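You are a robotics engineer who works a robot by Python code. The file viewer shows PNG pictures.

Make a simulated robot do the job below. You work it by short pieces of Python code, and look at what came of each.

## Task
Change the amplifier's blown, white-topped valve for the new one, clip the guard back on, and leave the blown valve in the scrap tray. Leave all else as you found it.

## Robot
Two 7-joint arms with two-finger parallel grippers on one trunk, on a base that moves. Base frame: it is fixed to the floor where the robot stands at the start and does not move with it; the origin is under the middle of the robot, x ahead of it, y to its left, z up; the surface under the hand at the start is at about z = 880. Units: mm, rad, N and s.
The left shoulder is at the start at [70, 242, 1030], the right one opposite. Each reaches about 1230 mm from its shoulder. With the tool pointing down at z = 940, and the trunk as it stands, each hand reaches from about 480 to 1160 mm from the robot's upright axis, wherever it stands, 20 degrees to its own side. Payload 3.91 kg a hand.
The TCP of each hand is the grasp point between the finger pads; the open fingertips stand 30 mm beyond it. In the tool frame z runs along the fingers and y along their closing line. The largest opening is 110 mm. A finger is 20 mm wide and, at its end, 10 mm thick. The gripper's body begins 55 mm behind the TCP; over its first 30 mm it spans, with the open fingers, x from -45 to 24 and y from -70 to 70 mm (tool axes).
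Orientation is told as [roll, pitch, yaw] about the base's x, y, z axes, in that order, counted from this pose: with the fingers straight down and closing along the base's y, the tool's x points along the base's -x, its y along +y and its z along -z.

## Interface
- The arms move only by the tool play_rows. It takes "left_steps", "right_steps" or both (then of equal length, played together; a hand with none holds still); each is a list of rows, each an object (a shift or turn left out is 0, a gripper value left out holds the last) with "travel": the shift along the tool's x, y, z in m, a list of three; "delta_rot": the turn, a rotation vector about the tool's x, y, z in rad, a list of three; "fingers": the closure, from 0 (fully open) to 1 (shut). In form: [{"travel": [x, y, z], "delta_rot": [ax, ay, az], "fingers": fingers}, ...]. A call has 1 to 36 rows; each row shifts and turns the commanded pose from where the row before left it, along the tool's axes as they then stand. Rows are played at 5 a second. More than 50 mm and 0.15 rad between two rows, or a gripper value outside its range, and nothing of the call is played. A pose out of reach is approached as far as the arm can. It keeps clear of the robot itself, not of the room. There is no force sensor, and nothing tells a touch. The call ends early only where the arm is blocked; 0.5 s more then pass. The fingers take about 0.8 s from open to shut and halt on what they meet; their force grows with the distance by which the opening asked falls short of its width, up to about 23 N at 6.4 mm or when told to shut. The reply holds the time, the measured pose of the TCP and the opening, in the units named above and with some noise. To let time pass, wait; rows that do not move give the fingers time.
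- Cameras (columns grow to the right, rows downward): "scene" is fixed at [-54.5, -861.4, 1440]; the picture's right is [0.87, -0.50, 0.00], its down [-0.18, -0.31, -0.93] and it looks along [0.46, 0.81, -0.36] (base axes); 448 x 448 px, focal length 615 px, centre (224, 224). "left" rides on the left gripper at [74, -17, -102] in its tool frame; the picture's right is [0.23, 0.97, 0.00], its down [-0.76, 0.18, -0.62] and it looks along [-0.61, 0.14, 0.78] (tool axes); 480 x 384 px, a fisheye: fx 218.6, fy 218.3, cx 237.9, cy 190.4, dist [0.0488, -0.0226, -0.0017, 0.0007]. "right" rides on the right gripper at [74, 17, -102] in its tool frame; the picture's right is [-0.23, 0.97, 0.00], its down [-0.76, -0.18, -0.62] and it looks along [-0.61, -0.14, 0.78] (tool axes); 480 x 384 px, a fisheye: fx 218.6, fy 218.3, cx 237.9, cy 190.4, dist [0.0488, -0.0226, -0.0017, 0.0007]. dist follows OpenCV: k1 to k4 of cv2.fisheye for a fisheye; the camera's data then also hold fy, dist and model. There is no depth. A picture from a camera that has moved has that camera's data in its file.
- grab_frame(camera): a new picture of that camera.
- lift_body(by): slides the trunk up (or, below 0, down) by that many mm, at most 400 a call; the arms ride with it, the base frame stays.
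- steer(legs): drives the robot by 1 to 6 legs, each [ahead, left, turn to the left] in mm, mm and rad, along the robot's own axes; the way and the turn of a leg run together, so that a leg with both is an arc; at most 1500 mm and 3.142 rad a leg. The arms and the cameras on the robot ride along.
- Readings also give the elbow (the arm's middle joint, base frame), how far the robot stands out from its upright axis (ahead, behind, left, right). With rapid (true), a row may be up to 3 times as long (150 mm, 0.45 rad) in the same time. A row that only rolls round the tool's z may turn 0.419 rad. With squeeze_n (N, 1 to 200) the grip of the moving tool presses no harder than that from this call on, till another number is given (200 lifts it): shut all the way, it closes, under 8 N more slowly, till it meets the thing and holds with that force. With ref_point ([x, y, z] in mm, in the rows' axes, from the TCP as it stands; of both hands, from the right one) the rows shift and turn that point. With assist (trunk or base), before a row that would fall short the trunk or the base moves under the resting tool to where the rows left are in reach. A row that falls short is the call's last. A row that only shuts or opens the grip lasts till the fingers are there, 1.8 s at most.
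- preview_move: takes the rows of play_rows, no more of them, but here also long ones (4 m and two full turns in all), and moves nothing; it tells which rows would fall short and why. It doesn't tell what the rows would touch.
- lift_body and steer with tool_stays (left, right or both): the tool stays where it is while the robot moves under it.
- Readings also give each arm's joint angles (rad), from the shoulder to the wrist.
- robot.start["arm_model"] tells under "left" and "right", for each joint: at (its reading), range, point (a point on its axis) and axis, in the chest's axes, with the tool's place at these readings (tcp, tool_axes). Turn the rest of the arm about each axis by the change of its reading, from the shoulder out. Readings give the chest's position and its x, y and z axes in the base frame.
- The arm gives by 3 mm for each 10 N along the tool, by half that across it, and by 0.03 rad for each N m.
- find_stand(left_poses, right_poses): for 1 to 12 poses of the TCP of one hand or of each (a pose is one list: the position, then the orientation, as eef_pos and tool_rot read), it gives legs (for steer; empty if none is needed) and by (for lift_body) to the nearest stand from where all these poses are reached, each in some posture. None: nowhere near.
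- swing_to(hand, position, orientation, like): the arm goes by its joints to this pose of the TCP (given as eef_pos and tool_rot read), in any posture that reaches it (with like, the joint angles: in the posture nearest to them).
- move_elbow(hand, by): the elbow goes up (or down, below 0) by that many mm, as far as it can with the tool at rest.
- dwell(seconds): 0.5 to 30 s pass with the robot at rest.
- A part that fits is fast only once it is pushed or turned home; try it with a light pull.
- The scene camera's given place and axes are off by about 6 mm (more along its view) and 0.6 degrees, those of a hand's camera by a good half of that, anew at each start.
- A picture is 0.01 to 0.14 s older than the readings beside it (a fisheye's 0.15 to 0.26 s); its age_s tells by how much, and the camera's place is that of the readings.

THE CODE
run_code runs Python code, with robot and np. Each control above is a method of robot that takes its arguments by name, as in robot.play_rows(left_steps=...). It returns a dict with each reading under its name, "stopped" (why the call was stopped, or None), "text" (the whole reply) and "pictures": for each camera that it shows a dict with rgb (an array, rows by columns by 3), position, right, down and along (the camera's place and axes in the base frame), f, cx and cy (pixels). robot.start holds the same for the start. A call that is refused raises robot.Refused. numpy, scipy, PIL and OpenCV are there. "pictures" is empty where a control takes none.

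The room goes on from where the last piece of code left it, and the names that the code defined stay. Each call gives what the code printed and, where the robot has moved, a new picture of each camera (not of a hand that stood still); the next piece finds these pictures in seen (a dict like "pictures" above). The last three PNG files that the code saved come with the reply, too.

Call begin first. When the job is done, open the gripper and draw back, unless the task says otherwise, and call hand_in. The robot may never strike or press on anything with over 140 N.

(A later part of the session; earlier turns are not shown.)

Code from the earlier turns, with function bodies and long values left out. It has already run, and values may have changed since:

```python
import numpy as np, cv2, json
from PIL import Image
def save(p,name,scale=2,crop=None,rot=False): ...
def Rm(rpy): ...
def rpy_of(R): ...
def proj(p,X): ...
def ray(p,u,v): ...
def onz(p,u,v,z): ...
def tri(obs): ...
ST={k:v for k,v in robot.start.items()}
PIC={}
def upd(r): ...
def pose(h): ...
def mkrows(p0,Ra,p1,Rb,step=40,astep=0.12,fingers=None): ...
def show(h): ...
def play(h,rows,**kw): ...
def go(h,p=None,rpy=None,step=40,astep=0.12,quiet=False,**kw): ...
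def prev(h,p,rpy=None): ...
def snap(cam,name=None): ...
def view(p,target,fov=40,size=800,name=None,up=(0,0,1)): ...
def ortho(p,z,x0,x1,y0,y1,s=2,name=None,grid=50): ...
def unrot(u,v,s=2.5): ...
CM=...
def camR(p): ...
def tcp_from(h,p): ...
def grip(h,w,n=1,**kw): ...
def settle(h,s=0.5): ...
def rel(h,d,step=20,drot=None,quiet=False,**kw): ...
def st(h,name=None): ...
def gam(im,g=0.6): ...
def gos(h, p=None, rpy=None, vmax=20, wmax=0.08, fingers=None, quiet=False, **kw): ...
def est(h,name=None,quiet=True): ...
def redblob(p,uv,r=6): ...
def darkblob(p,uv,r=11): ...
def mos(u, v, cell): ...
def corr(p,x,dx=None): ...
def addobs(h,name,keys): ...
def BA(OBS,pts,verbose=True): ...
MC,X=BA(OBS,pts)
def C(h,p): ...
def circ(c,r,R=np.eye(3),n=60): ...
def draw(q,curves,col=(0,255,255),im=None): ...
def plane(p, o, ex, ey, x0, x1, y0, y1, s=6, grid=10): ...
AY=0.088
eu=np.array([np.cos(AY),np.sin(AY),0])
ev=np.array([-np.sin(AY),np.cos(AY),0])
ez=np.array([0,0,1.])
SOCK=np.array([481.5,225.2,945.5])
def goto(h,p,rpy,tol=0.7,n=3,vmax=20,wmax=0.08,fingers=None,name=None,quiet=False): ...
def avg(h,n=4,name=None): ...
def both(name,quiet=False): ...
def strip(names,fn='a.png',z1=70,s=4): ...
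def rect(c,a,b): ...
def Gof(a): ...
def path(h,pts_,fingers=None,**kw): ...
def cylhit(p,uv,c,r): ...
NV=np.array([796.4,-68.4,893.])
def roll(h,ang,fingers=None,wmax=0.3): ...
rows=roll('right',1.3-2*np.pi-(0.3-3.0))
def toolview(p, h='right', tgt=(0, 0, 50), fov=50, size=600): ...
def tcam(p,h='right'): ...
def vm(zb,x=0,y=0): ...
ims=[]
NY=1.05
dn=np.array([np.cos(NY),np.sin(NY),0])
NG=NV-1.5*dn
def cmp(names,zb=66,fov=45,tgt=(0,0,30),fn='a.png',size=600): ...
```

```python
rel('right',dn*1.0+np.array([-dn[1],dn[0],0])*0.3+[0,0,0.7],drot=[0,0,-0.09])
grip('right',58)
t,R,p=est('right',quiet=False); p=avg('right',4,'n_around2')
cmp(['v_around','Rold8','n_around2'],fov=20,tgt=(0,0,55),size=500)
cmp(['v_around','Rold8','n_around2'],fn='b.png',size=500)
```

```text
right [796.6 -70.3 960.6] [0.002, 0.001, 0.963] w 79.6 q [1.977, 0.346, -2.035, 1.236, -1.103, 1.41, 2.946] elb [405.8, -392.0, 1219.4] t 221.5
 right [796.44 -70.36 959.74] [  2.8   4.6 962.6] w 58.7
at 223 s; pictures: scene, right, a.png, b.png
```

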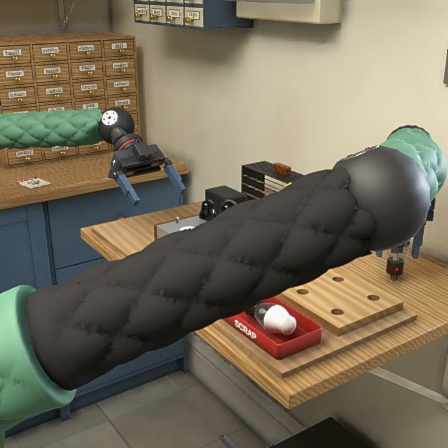

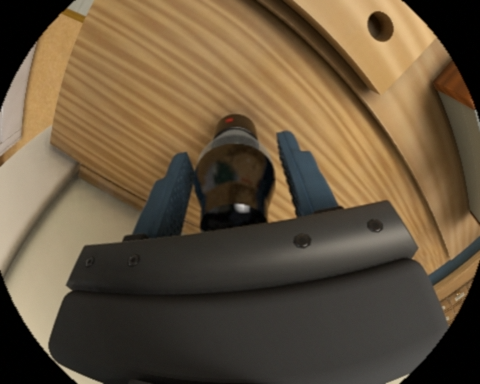

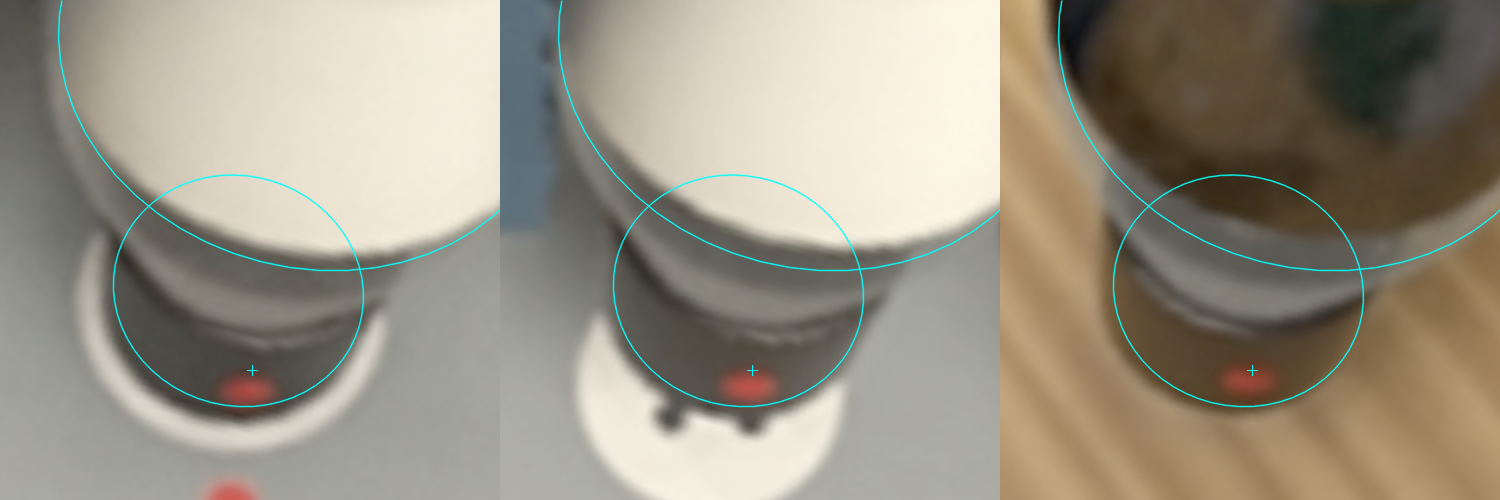

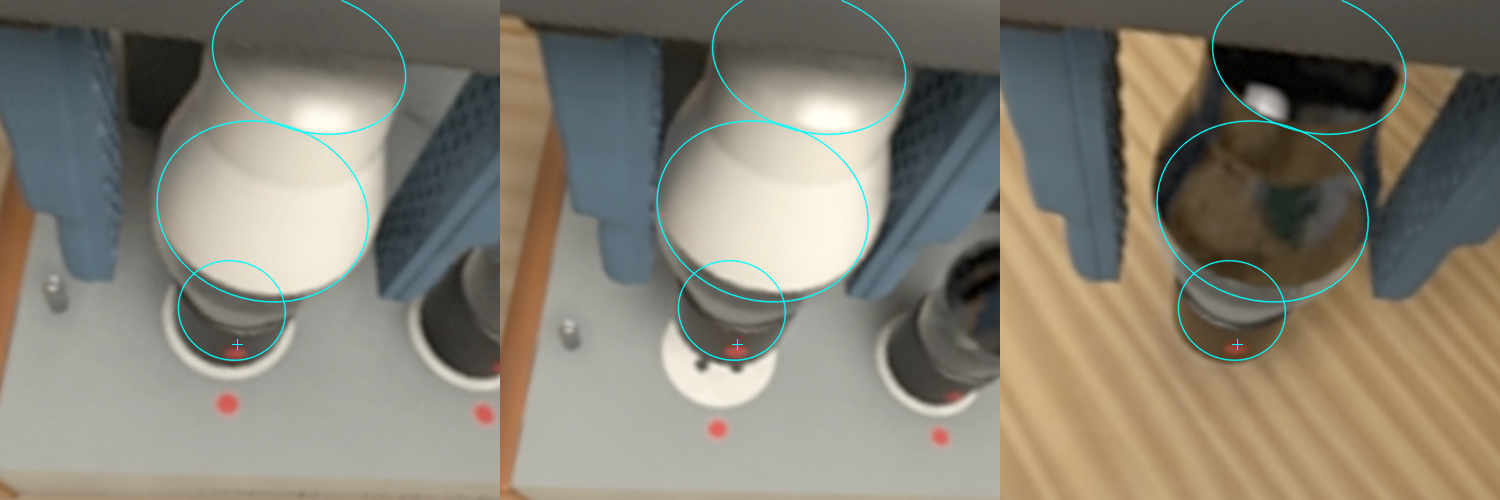

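```python
play('right',[{'travel':[0,0.0013,0.001]}])
t,R,p=est('right',quiet=False); p=avg('right',3,'n_around3')
play('right',[{'fingers':1-50/110}],squeeze_n=16)
play('right',[{'fingers':1.0}],squeeze_n=16)
t,R,p=est('right',quiet=False); p=avg('right',4,'n_grip')
cmp(['n_around3','Rold8','n_grip'],fov=20,tgt=(0,0,55),size=500)
cmp(['n_around3','Rold8','n_grip'],fn='b.png',size=500)
```

```text
right [793.98 -68.73 959.82] [  3.9   4.6 962.9] w 58.7
 right [795.13 -68.68 958.53] [ -2.6   1.5 963.9] w 45.4
at 226 s; pictures: scene, right, a.png, b.png
```

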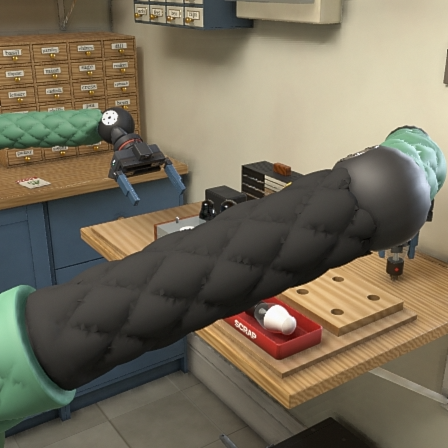

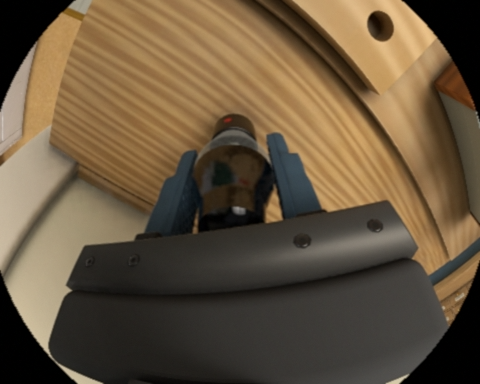

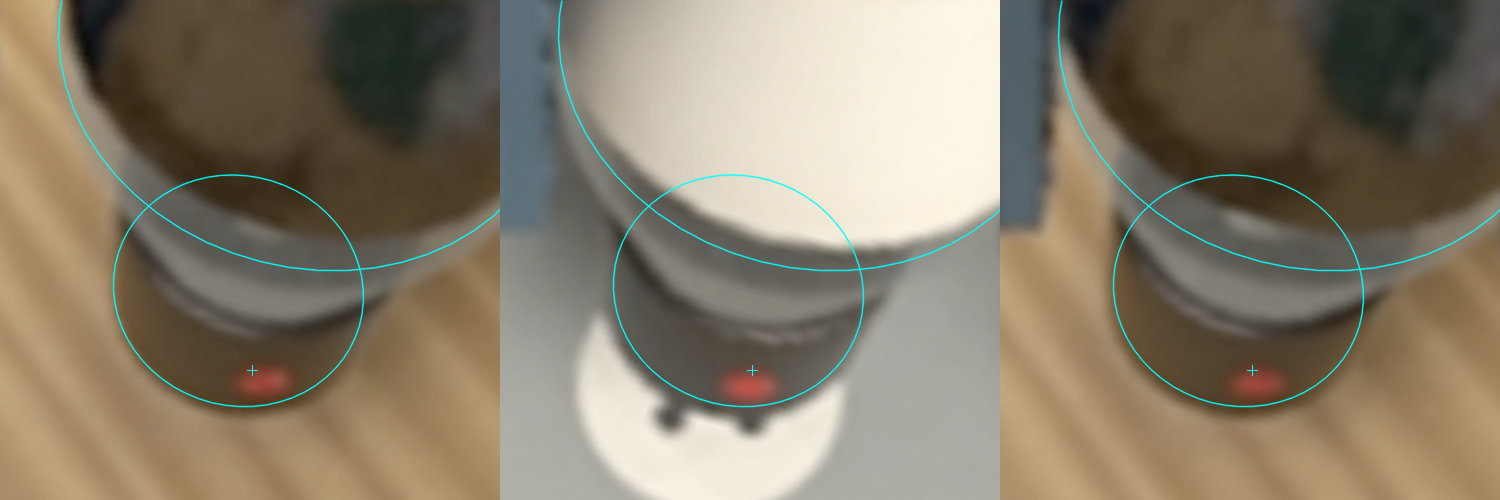

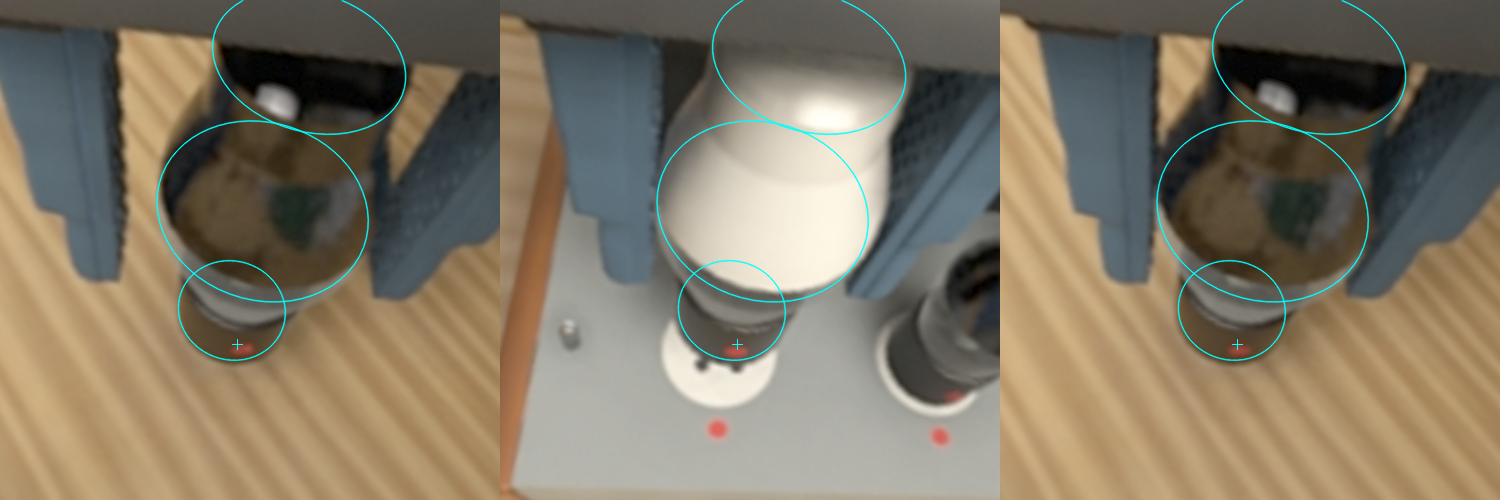

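```python
play('right',[{'travel':[0,0,-0.002],'fingers':1.0}]*5)
t,R,p=est('right',quiet=False)
assert p['w']>42
gos('right',[790,-72,1020],vmax=10,fingers=1.0)
assert ST['right_gripper_width']>42
gos('right',[740,-100,1030],vmax=15,fingers=1.0)
y0=ST['right_tool_rot'][2]; tot=AY+2*np.pi-y0
for k in range(2):
    rows=roll('right',tot/2,fingers=1.0,wmax=0.25)
    r=robot.preview_move(right_steps=rows)['text']; print(r)
    play('right',rows); show('right')
t,R,p=est('right',quiet=False); p=avg('right',4,'n_rolled')
cmp(['n_grip','Rold8','n_rolled'],fov=20,tgt=(0,0,55),size=500)
```

```text
right [795.05 -69.21 967.99] [ -3.1   0.4 963.2] w 45.4
right [ 788.8  -71.8 1020. ] [-0.002, 0.001, 0.962] w 45.4 q [2.03, 0.349, -2.009, 1.223, -1.082, 1.473, 2.939] elb [393.4, -395.4, 1243.3] t 230.2
right [ 740.5  -99.9 1031.7] [0.001, 0.002, 0.961] w 45.4 q [2.082, 0.447, -2.011, 1.391, -1.086, 1.466, 2.998] elb [367.1, -444.4, 1261.2] t 231.8
every row is in reach
right [ 740.8  -99.9 1031.3] [0.001, -0.003, -2.622] w 45.4 q [1.922, 0.492, -1.744, 1.393, -1.274, 1.618, 0.361] elb [387.3, -465.1, 1191.8] t 235.5
every row is in reach
right [ 740.3 -100.2 1029.2] [-0.004, 0.0, 0.083] w 45.4 q [1.806, 0.501, -1.562, 1.395, -1.396, 1.723, -2.316] elb [399.8, -468.8, 1145.1] t 239.4
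 right [ 741.58 -100.44 1029.77] [-5.8  0.3 83.6] w 45.4
at 240 s; pictures: scene, right, a.png
```

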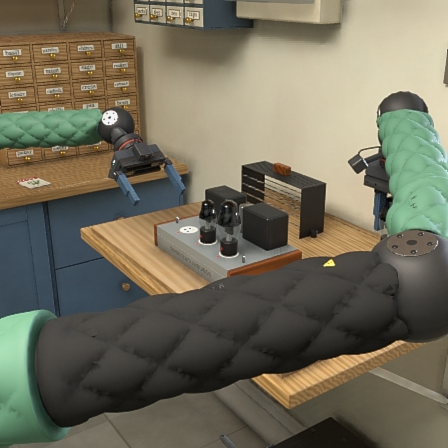

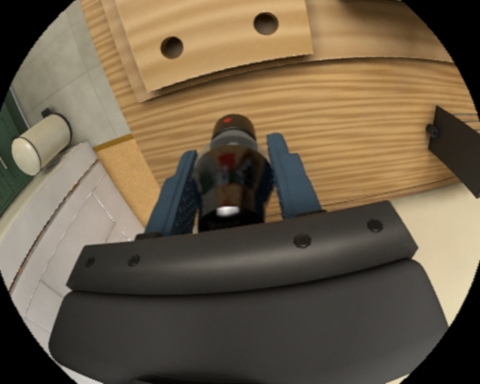

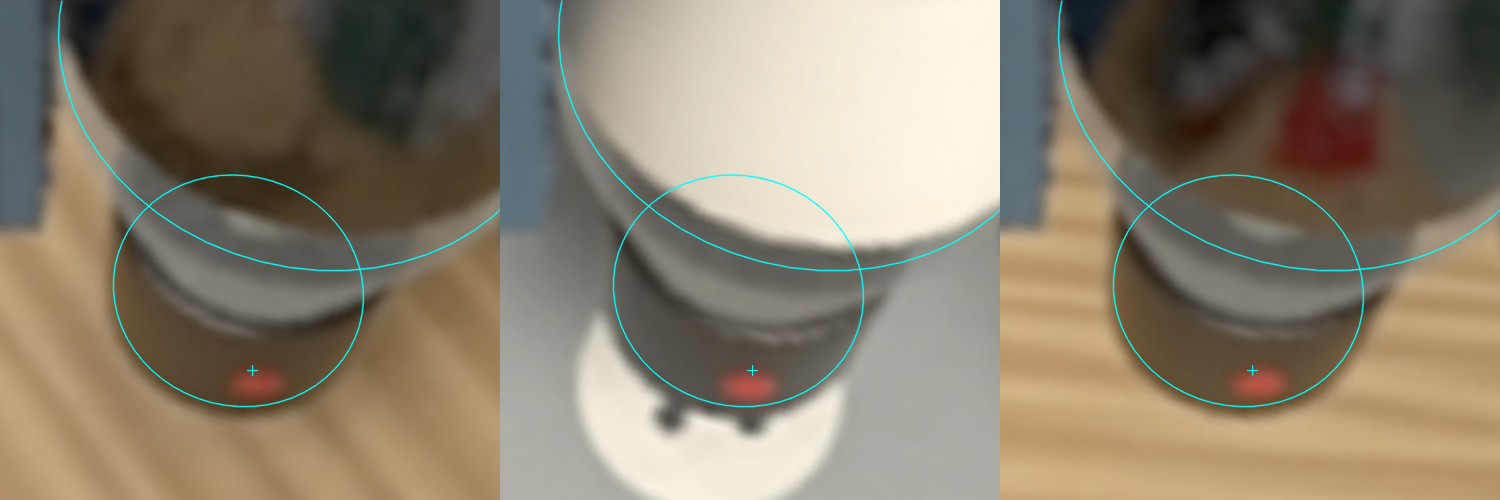

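```python
gos('right',[460,-100,1065],[0,0,AY],vmax=30,fingers=1.0)
assert ST['right_gripper_width']>42
gos('right',[440,-80,1065],[0,0,AY],vmax=20,fingers=1.0,quiet=True)
gos('right',[413,219,1065],[0,0,AY],vmax=30,fingers=1.0)
assert ST['right_gripper_width']>42
t,R,p=goto('right',[481.6,225.5,1060],[0,-0.003,AY],vmax=15,fingers=1.0,n=1)
t,R,p=goto('right',[481.6,225.5,1043.5],[0,-0.003,0.09],vmax=8,fingers=1.0,n=2)
pr,pl=both('new8')
Image.fromarray(np.hstack([plane(C('left','Lold8'),SOCK,-eu,ez,-30,30,-10,70,10),plane(C('left','Lnew8'),SOCK,-eu,ez,-30,30,-10,70,10)])).save('b.png')
cmp(['Rold8','Rnew8'],fov=20,tgt=(4,0,65),size=700)
```

```text
right [ 458.9  -99.9 1066.3] [0.003, 0.001, 0.092] w 45.4 q [1.904, 0.742, -1.478, 2.075, -1.201, 1.717, -1.859] elb [320.8, -581.8, 1169.9] t 243.2
right [ 413.1  219.8 1065.5] [-0.001, 0.002, 0.087] w 45.4 q [1.941, 0.15, -1.492, 1.806, -1.192, 1.609, -1.55] elb [423.3, -285.8, 1225.7] t 247.9
 right [ 482.57  222.99 1059.43] [-1.2 -9.9 89. ] w 45.4 q [1.92, 0.138, -1.52, 1.674, -1.234, 1.625, -1.674]
 right [ 481.88  225.91 1042.91] [ 4.3  0.  87.9] w 45.4 q [1.901, 0.136, -1.529, 1.682, -1.244, 1.609, -1.669]
new8 [ 481.88  225.91 1042.91] [ 4.3  0.  87.9] w 45.4
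at 254 s; pictures: scene, right, b.png, a.png
```

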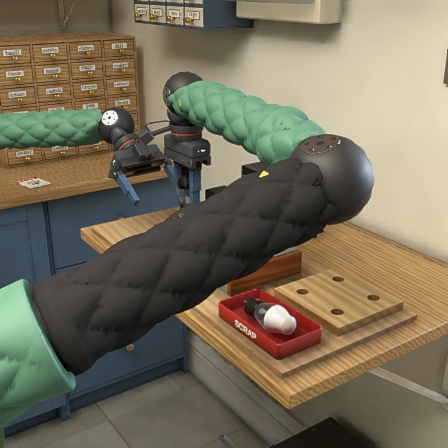

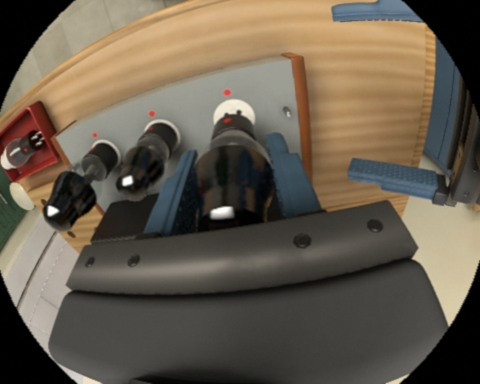

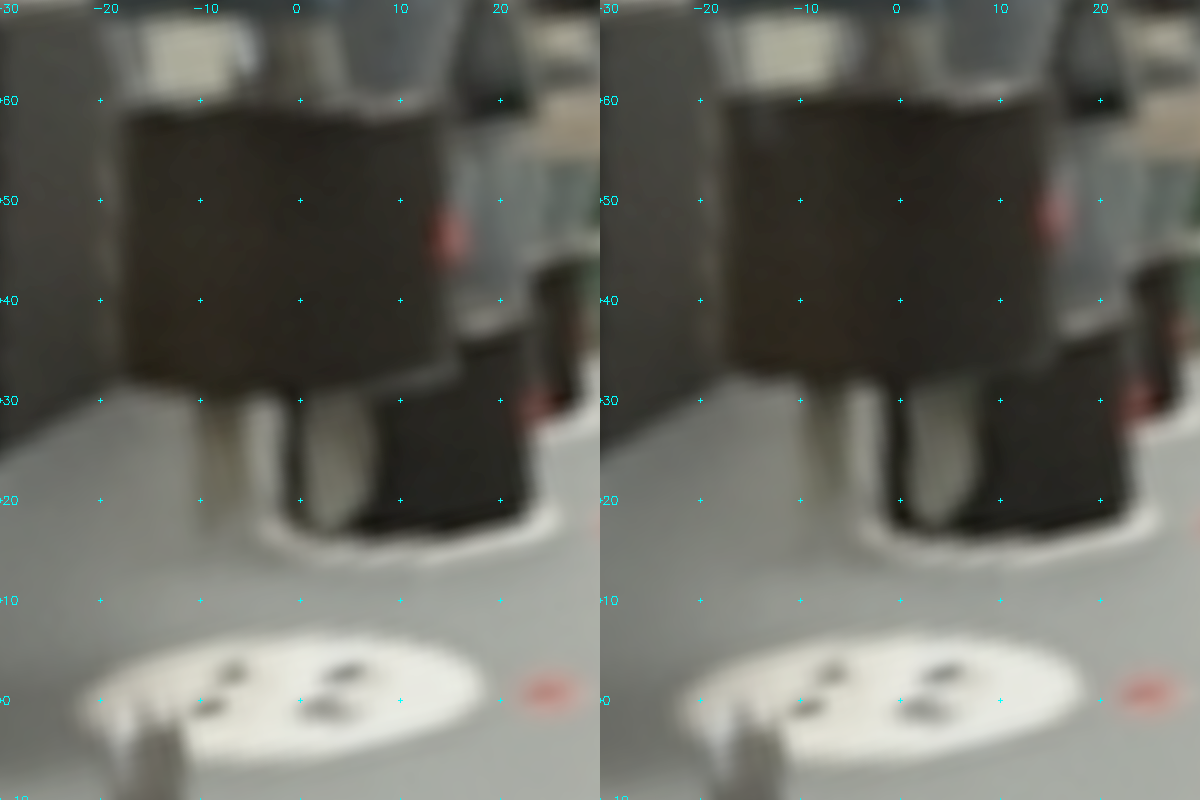

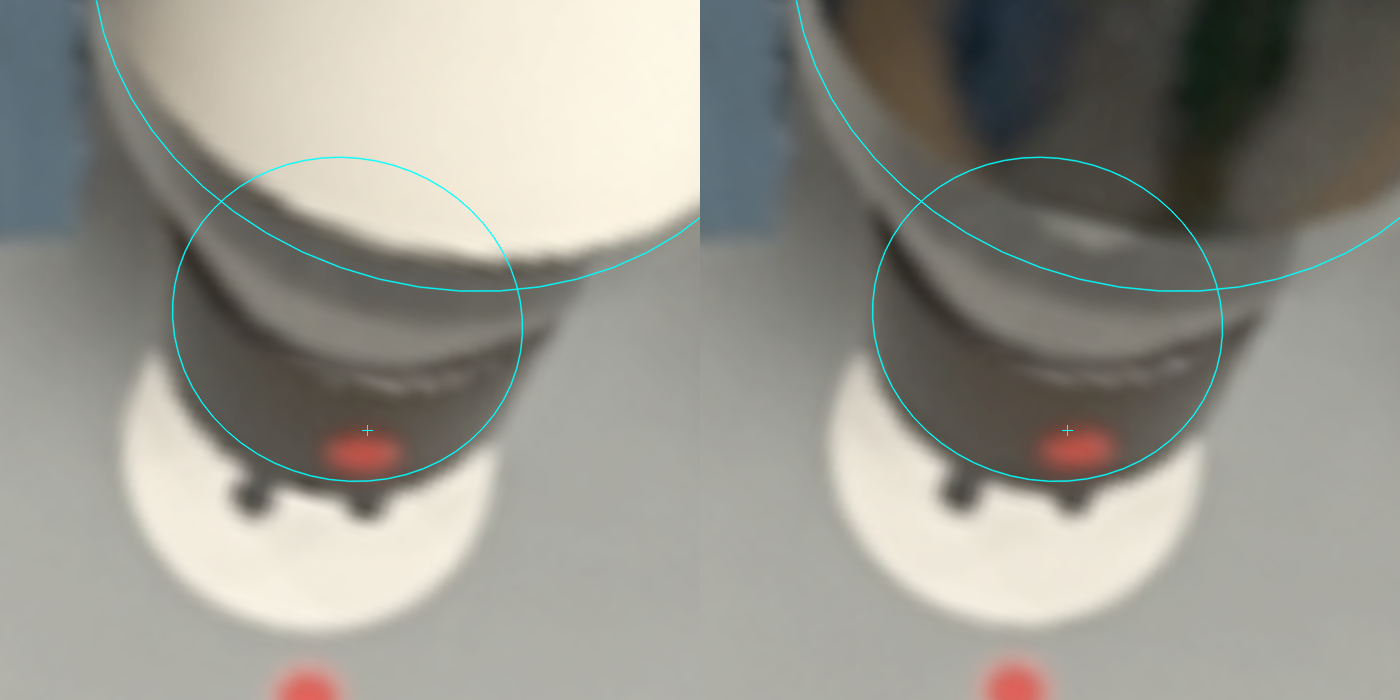

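```python
def dotang(n,zb,show=None):
    q=tcam(PIC[n]); c=q['position']; hd=np.array([c[0],c[1],0.]);D=np.linalg.norm(hd);hd/=D; lat=np.array([-hd[1],hd[0],0])
    s=10; im=plane(q,[0,0,zb],-lat,-ez,-25,25,-45,35,s,grid=0).astype(float)
    g=im.mean(2); edges=[]
    for b in np.arange(2,14,1.):
        row=cv2.GaussianBlur(g[int((35-b)*s)-3:int((35-b)*s)+4].mean(0)[None],(0,0),3)[0]; d=np.gradient(row)
        L=50+np.argmin(d[50:115]); Rr=385+np.argmax(d[385:450]); edges.append((L/s-25,Rr/s-25))
    e=np.array(edges); mid=np.median(e.mean(1)); w=np.median(e[:,1]-e[:,0])
    uv=redblob(PIC[n],(228,119),5); d=ray(q,*uv)
    ang=np.arctan2(d@(-lat),-(d@hd)); a0=np.arctan2(mid,D)
    # offset on the cylinder
    off=np.sin(ang-a0)*(D-16.2)
    phi=np.arcsin(off/16.2)-np.arctan2(hd[1],hd[0])+a0*0
    print(n,'mid %.2f w %.1f'%(mid,w),'dot',uv,'phi %.3f'%(phi-a0), 'sd',e.mean(1).std().round(2))
    return gam(im.astype(np.uint8),0.7)
ims=[dotang(n,zb) for n,zb in [('v_around',65),('Rold6',65.7),('Rold8',65.7),('Rold9',65.7),('n_rolled',63.4),('Rnew8',63.4)]]
Image.fromarray(np.hstack([ims[0],ims[2],ims[5]])).save('a.png')
```

```text
v_around mid 0.40 w 34.0 dot [228.5  118.14] phi -0.012 sd 0.89
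Rold6 mid 0.70 w 33.4 dot [228.41 118.92] phi -0.030 sd 0.85
Rold8 mid 0.62 w 33.2 dot [228.42 118.93] phi -0.026 sd 0.82
Rold9 mid -0.15 w 34.8 dot [228.4  118.88] phi 0.024 sd 0.38
n_rolled mid 0.20 w 35.0 dot [226.98 119.71] phi 0.064 sd 0.11
Rnew8 mid 0.57 w 33.9 dot [226.97 119.81] phi 0.040 sd 0.72
at 254 s; pictures: a.png
```

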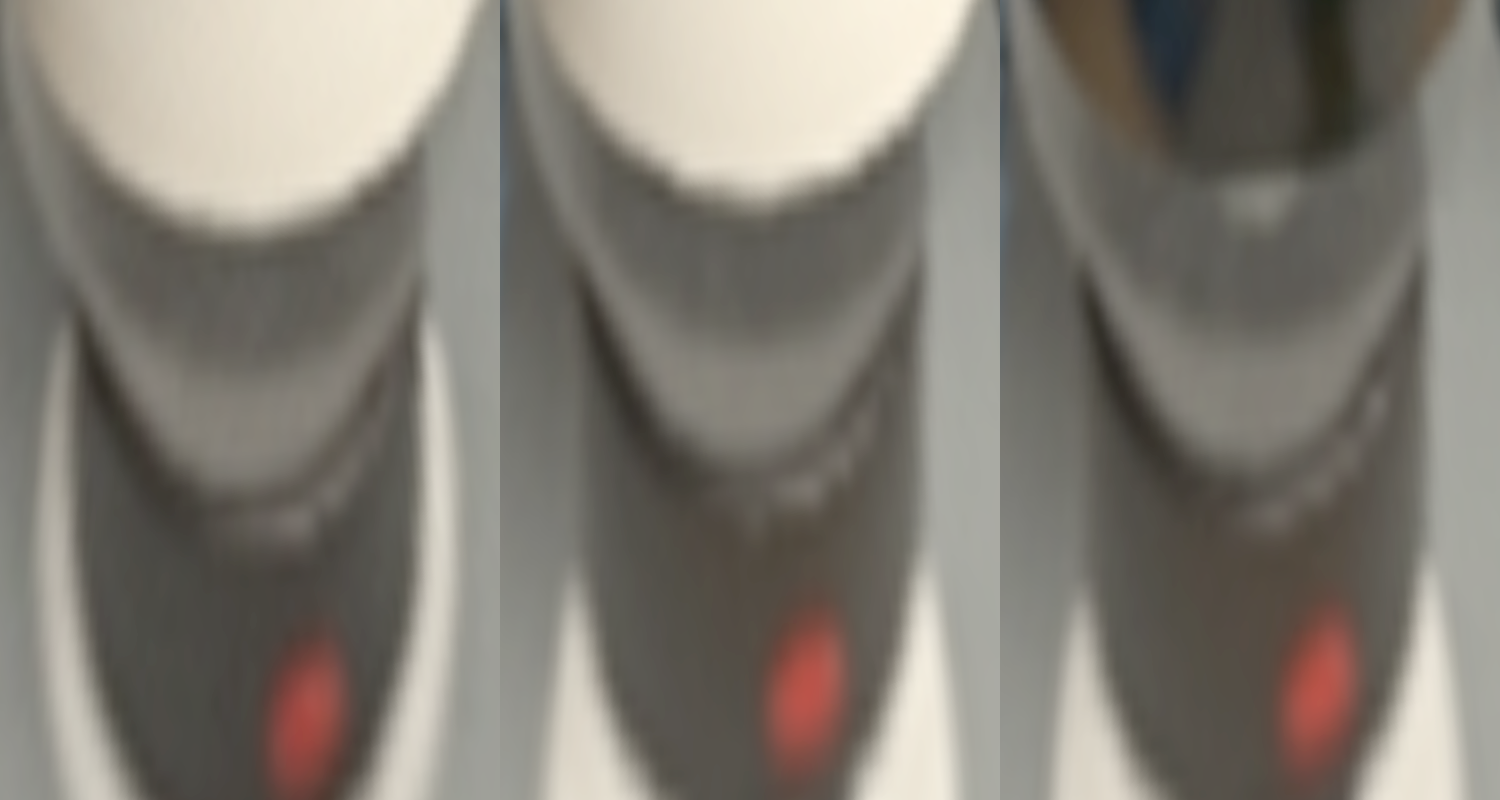

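```python
play('right',[{'travel':[0,0,0.003],'delta_rot':[0,0,0.038/4],'fingers':1.0}]*4+[{'travel':[0,0,0.002],'fingers':1.0}]*2)
pr,pl=both('new7')
def sides(names,fn='b.png'):
    a=[plane(C('left','L'+n),SOCK,-eu,ez,-25,25,-8,35,9) for n in names]
    b=[plane(C('right','R'+n),SOCK+[0,0,0.5],-ev,eu,-25,25,-33,17,9) for n in names]
    Image.fromarray(np.vstack([np.hstack(a),np.hstack(b)])).save(fn)
sides(['old5','old6','new7'])
```

```text
new7 [ 481.21  226.28 1026.23] [-3.  -2.8 48.1] w 45.4
at 256 s; pictures: scene, right, b.png
```

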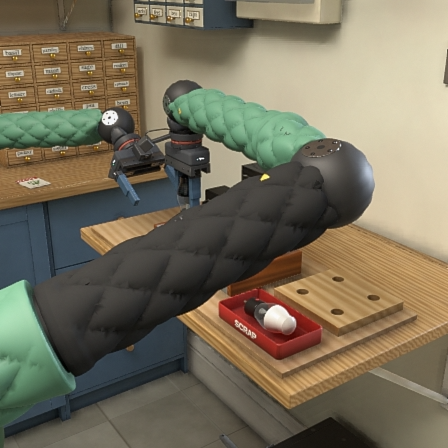

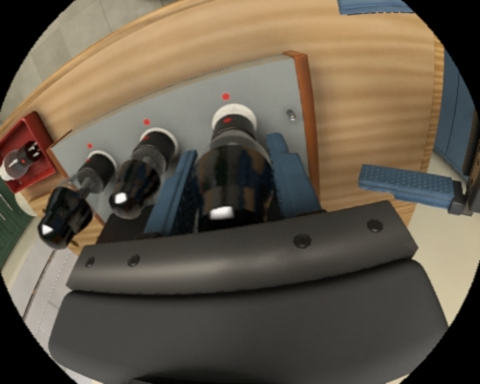

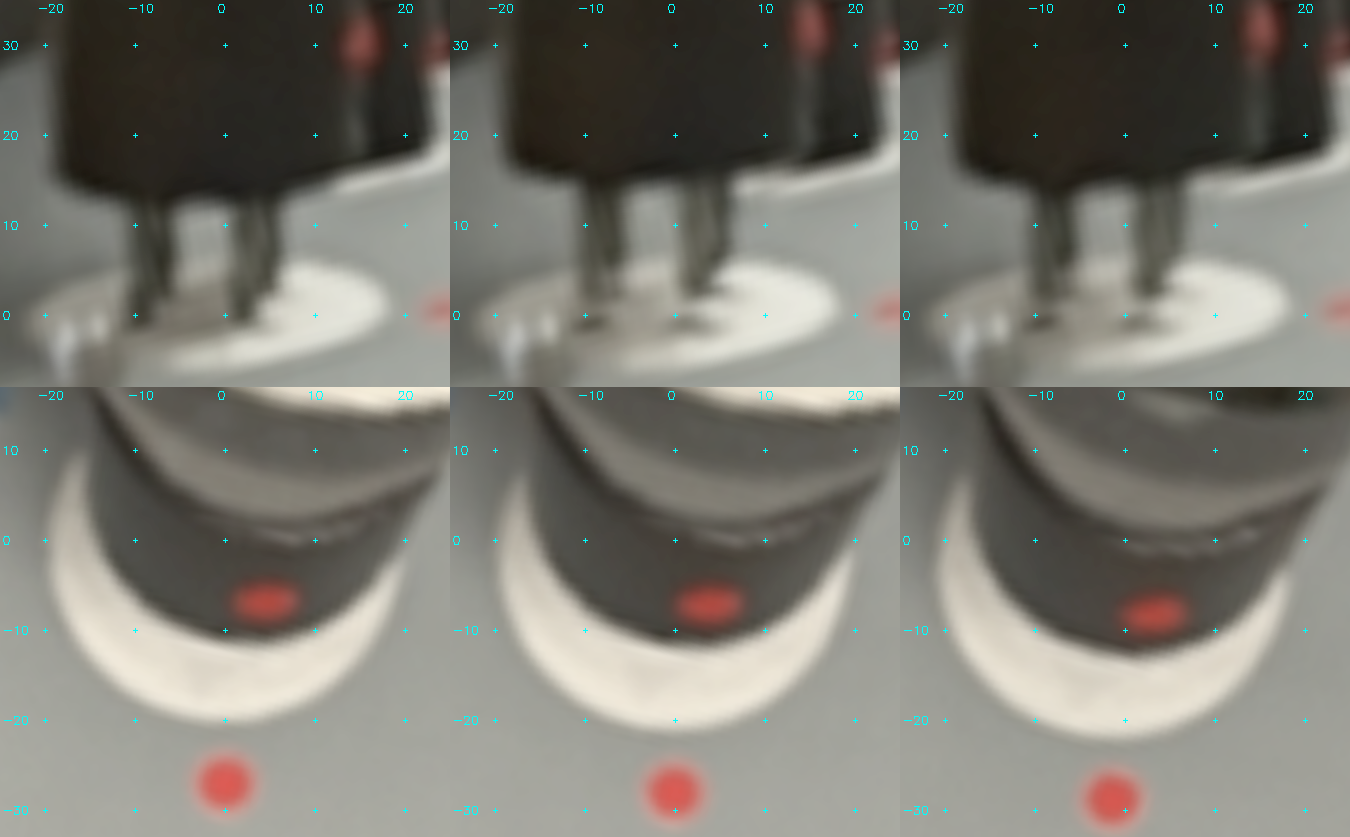

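```python
names=[]
for i in range(3):
    play('right',[{'travel':[-0.00015 if i==0 else 0,0,0.001],'fingers':1.0}]*2)
    both('ins%d'%i); names.append('ins%d'%i)
sides(names)
```

```text
ins0 [ 482.41  225.98 1025.64] [-2.7 -2.2 49. ] w 45.4
ins1 [ 482.06  225.65 1023.83] [-2.3 -2.8 48.1] w 45.4
ins2 [ 482.11  225.73 1021.8 ] [-1.6 -3.7 48.2] w 45.4
at 259 s; pictures: scene, right, b.png
```

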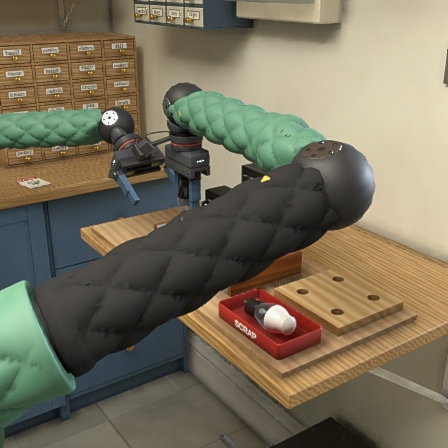

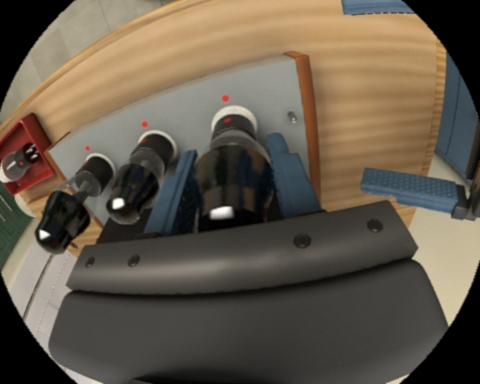

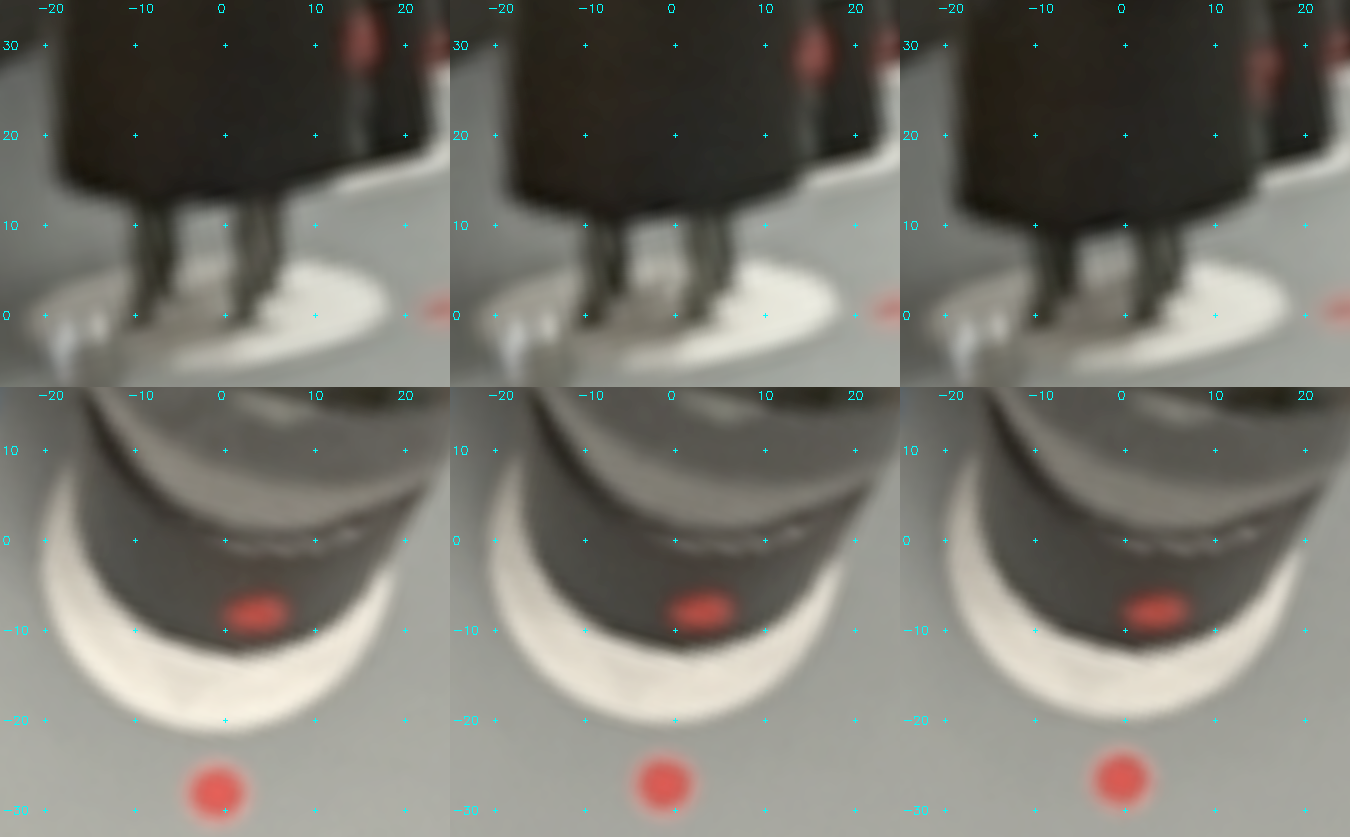

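```python
def baseh(n):
    im=plane(C('left','L'+n),SOCK,-eu,ez,-12,2,10,50,10,grid=0).astype(float).mean(2).mean(1)
    d=np.gradient(cv2.GaussianBlur(im[:,None],(0,0),3)[:,0]); 
    pl=C('left','L'+n); im2=plane(pl,SOCK,-eu,ez,10,20,5,40,10,grid=0).astype(float); s=im2[...,0]-(im2[...,1]+im2[...,2])/2
    w=np.clip(s-0.5*s.max(),0,None); Y,X_=np.mgrid[:350,:100]
    return round(40-(w*Y).sum()/w.sum()/10,2),round(10+(w*X_).sum()/w.sum()/10,2)
print([(n,baseh(n)) for n in ['old0','old1','old2','old3','ins2']])
names=[]
for i in range(3,8):
    play('right',[{'travel':[0,0,0.0015],'fingers':1.0}]*2)
    both('ins%d'%i); names.append('ins%d'%i); print('   dot',baseh('ins%d'%i),redblob(PIC['Rins%d'%i],(228,119),5))
strip(names)
```

```text
[('old0', (np.float64(15.9), np.float64(15.08))), ('old1', (np.float64(16.03), np.float64(15.26))), ('old2', (np.float64(17.46), np.float64(15.21))), ('old3', (np.float64(23.6), np.float64(15.35))), ('ins2', (np.float64(27.36), np.float64(15.48)))]
ins3 [ 481.16  225.41 1019.8 ] [ 1.9 -2.4 49.6] w 45.4
   dot (np.float64(24.56), np.float64(15.21)) [226.82 119.79]
ins4 [ 482.31  225.64 1016.93] [ 1.6 -2.8 49.6] w 45.4
   dot (np.float64(22.58), np.float64(15.2)) [226.81 119.64]
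ins5 [ 482.09  225.55 1016.24] [ 2.8 -3.8 48.9] w 45.4
   dot (np.float64(19.74), np.float64(15.14)) [226.8  119.59]
ins6 [ 482.29  226.57 1014.43] [-0.2 -5.5 49.7] w 45.5
   dot (np.float64(18.93), np.float64(15.17)) [226.85 119.55]
ins7 [ 481.6   226.27 1009.82] [ 0.1 -4.6 49.3] w 45.5
   dot (np.float64(16.13), np.float64(15.19)) [226.78 119.61]
at 266 s; pictures: scene, right, a.png
```

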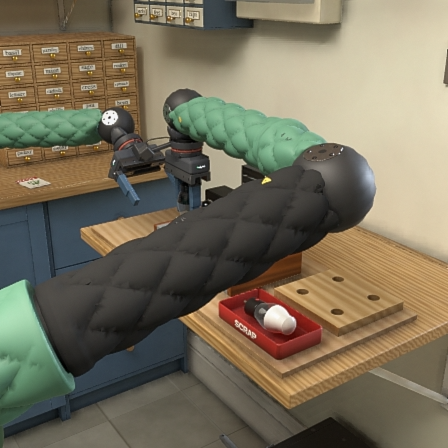

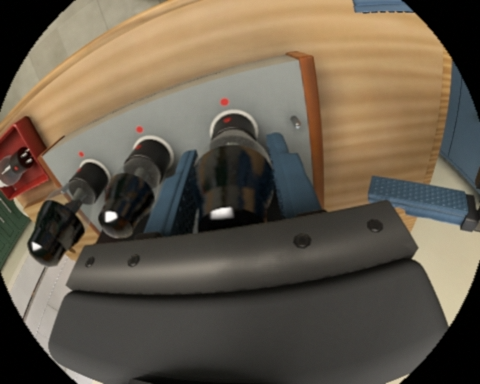

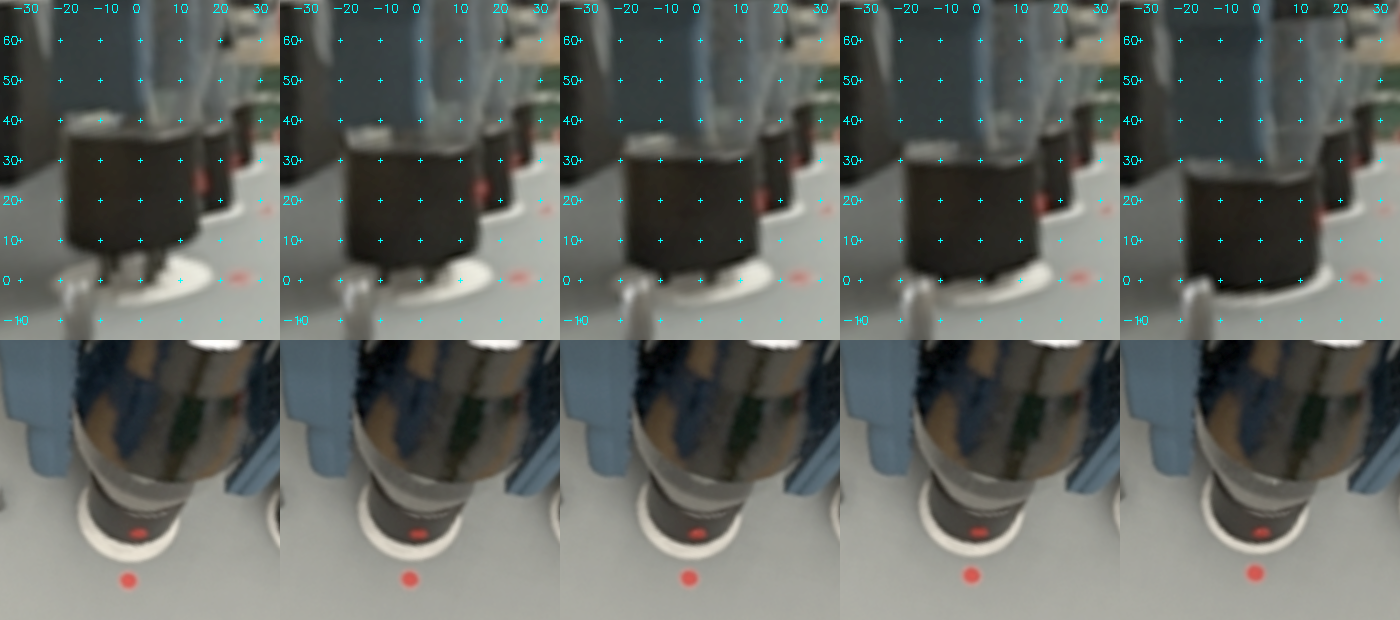

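```python
for i in range(8,10):
    play('right',[{'travel':[0,0,0.00075],'fingers':1.0}]*2)
    both('ins%d'%i); print('   dot',baseh('ins%d'%i),redblob(PIC['Rins%d'%i],(228,119),5))
sides(['old0','ins7','ins9'])
```

```text
ins8 [ 481.99  226.24 1009.75] [-1.9 -5.5 48.5] w 45.5
   dot (np.float64(15.97), np.float64(15.15)) [226.82 119.6 ]
ins9 [ 480.88  225.98 1009.5 ] [ 0.7 -4.6 48.2] w 45.5
   dot (np.float64(15.27), np.float64(15.27)) [227.03 119.82]
at 268 s; pictures: scene, b.png
```

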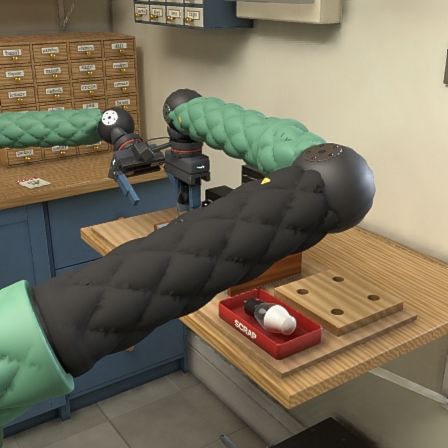

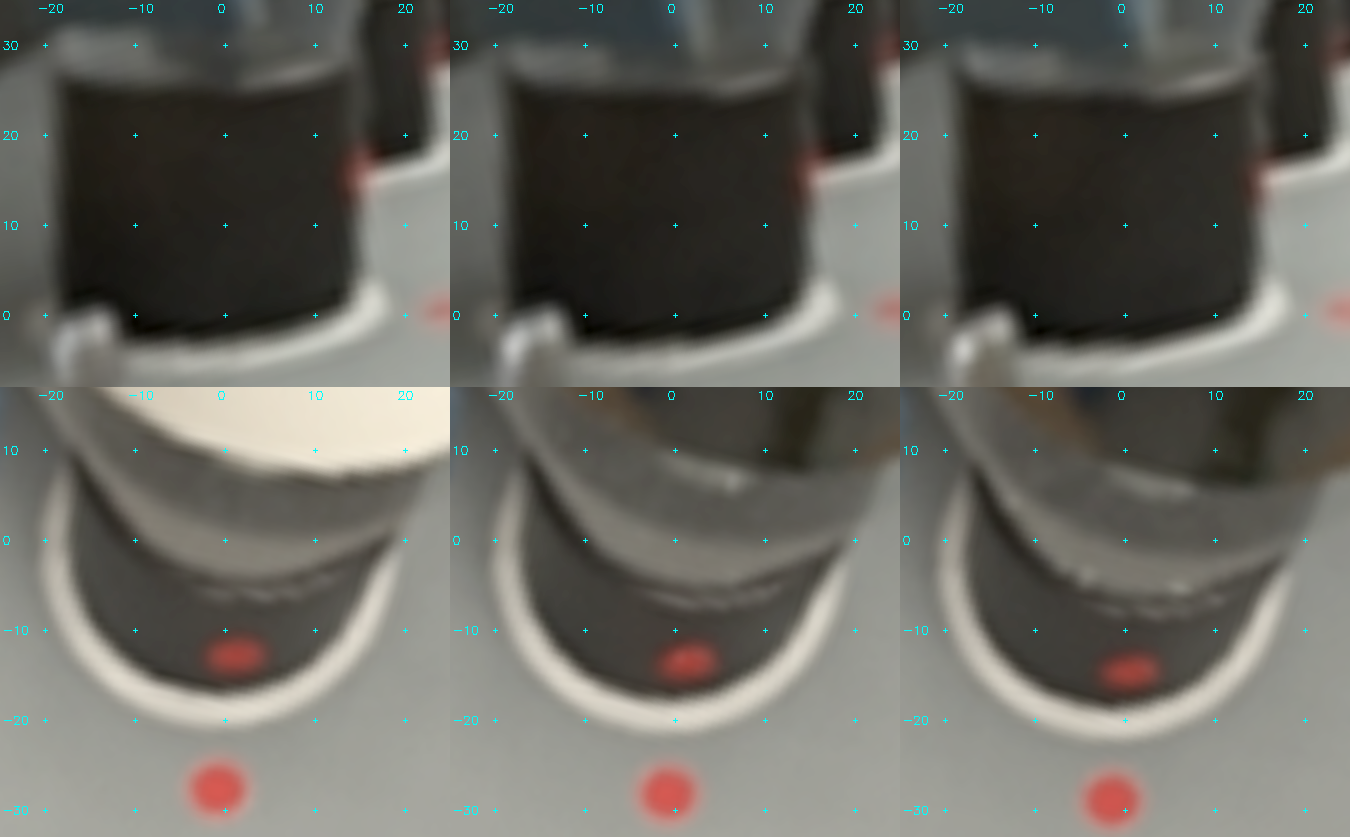

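```python
for i,d in enumerate([-3,-3,-2.0]):
    play('right',[{'travel':[0,0,d/2000],'fingers':1.0}]*2)
    both('pl%d'%i); print('   dot',baseh('pl%d'%i),redblob(PIC['Rpl%d'%i],(228,119),5))
for i,d in enumerate([5.5,-4]):
    play('right',[{'travel':[0,0,d/3000],'fingers':1.0}]*3)
    both('pm%d'%i); print('   dot',baseh('pm%d'%i),redblob(PIC['Rpm%d'%i],(228,119),5))
```

```text
pl0 [ 480.91  225.99 1009.51] [-0.6 -2.9 48.2] w 45.4
   dot (np.float64(15.82), np.float64(15.1)) [226.98 119.85]
pl1 [ 480.98  225.88 1009.57] [ 1.1 -2.7 48.4] w 45.7
   dot (np.float64(15.91), np.float64(15.32)) [227.03 119.83]
pl2 [ 481.86  225.93 1010.06] [-1.2  1.2 49.5] w 45.7
   dot (np.float64(16.18), np.float64(15.28)) [227.01 119.85]
pm0 [ 481.    225.48 1009.93] [ 0.1 -5.3 47.7] w 45.7
   dot (np.float64(15.79), np.float64(15.31)) [226.95 119.83]
pm1 [ 481.11  225.54 1010.02] [-1.3 -3.4 47.7] w 45.7
   dot (np.float64(15.84), np.float64(15.24)) [226.99 119.82]
at 274 s; pictures: scene
```

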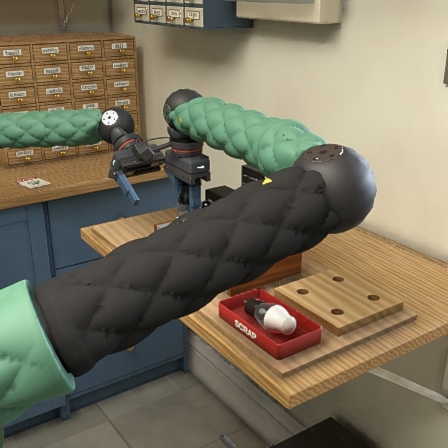

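```python
grip('right',62)
t,R,p=est('right',quiet=False)
rel('right',[0,0,20],step=5,quiet=True)
rel('right',[0,0,110],step=15)
both('done')
Image.fromarray(np.hstack([plane(C('left','lo3'),SOCK,-eu,ez,-40,40,-15,115,7),plane(C('left','Ldone'),SOCK,-eu,ez,-40,40,-15,115,7)])).save('b.png')
print(baseh('done'))
view(C('right','Rdone'),[485,160,980],70,900,'a.png');
```

```text
right [ 481.21  225.57 1009.33] [-0.8 -2.3 48.8] w 62.6
right [ 483.8  226.5 1140.5] [-0.001, -0.001, 0.048] w 62.6 q [1.991, 0.12, -1.466, 1.588, -1.155, 1.703, -1.67] elb [412.5, -267.5, 1254.0] t 278.5
done [ 482.96  226.92 1140.02] [-1.1 -2.8 48.6] w 62.6
(np.float64(15.79), np.float64(15.17))
at 279 s; pictures: scene, right, b.png, a.png
```

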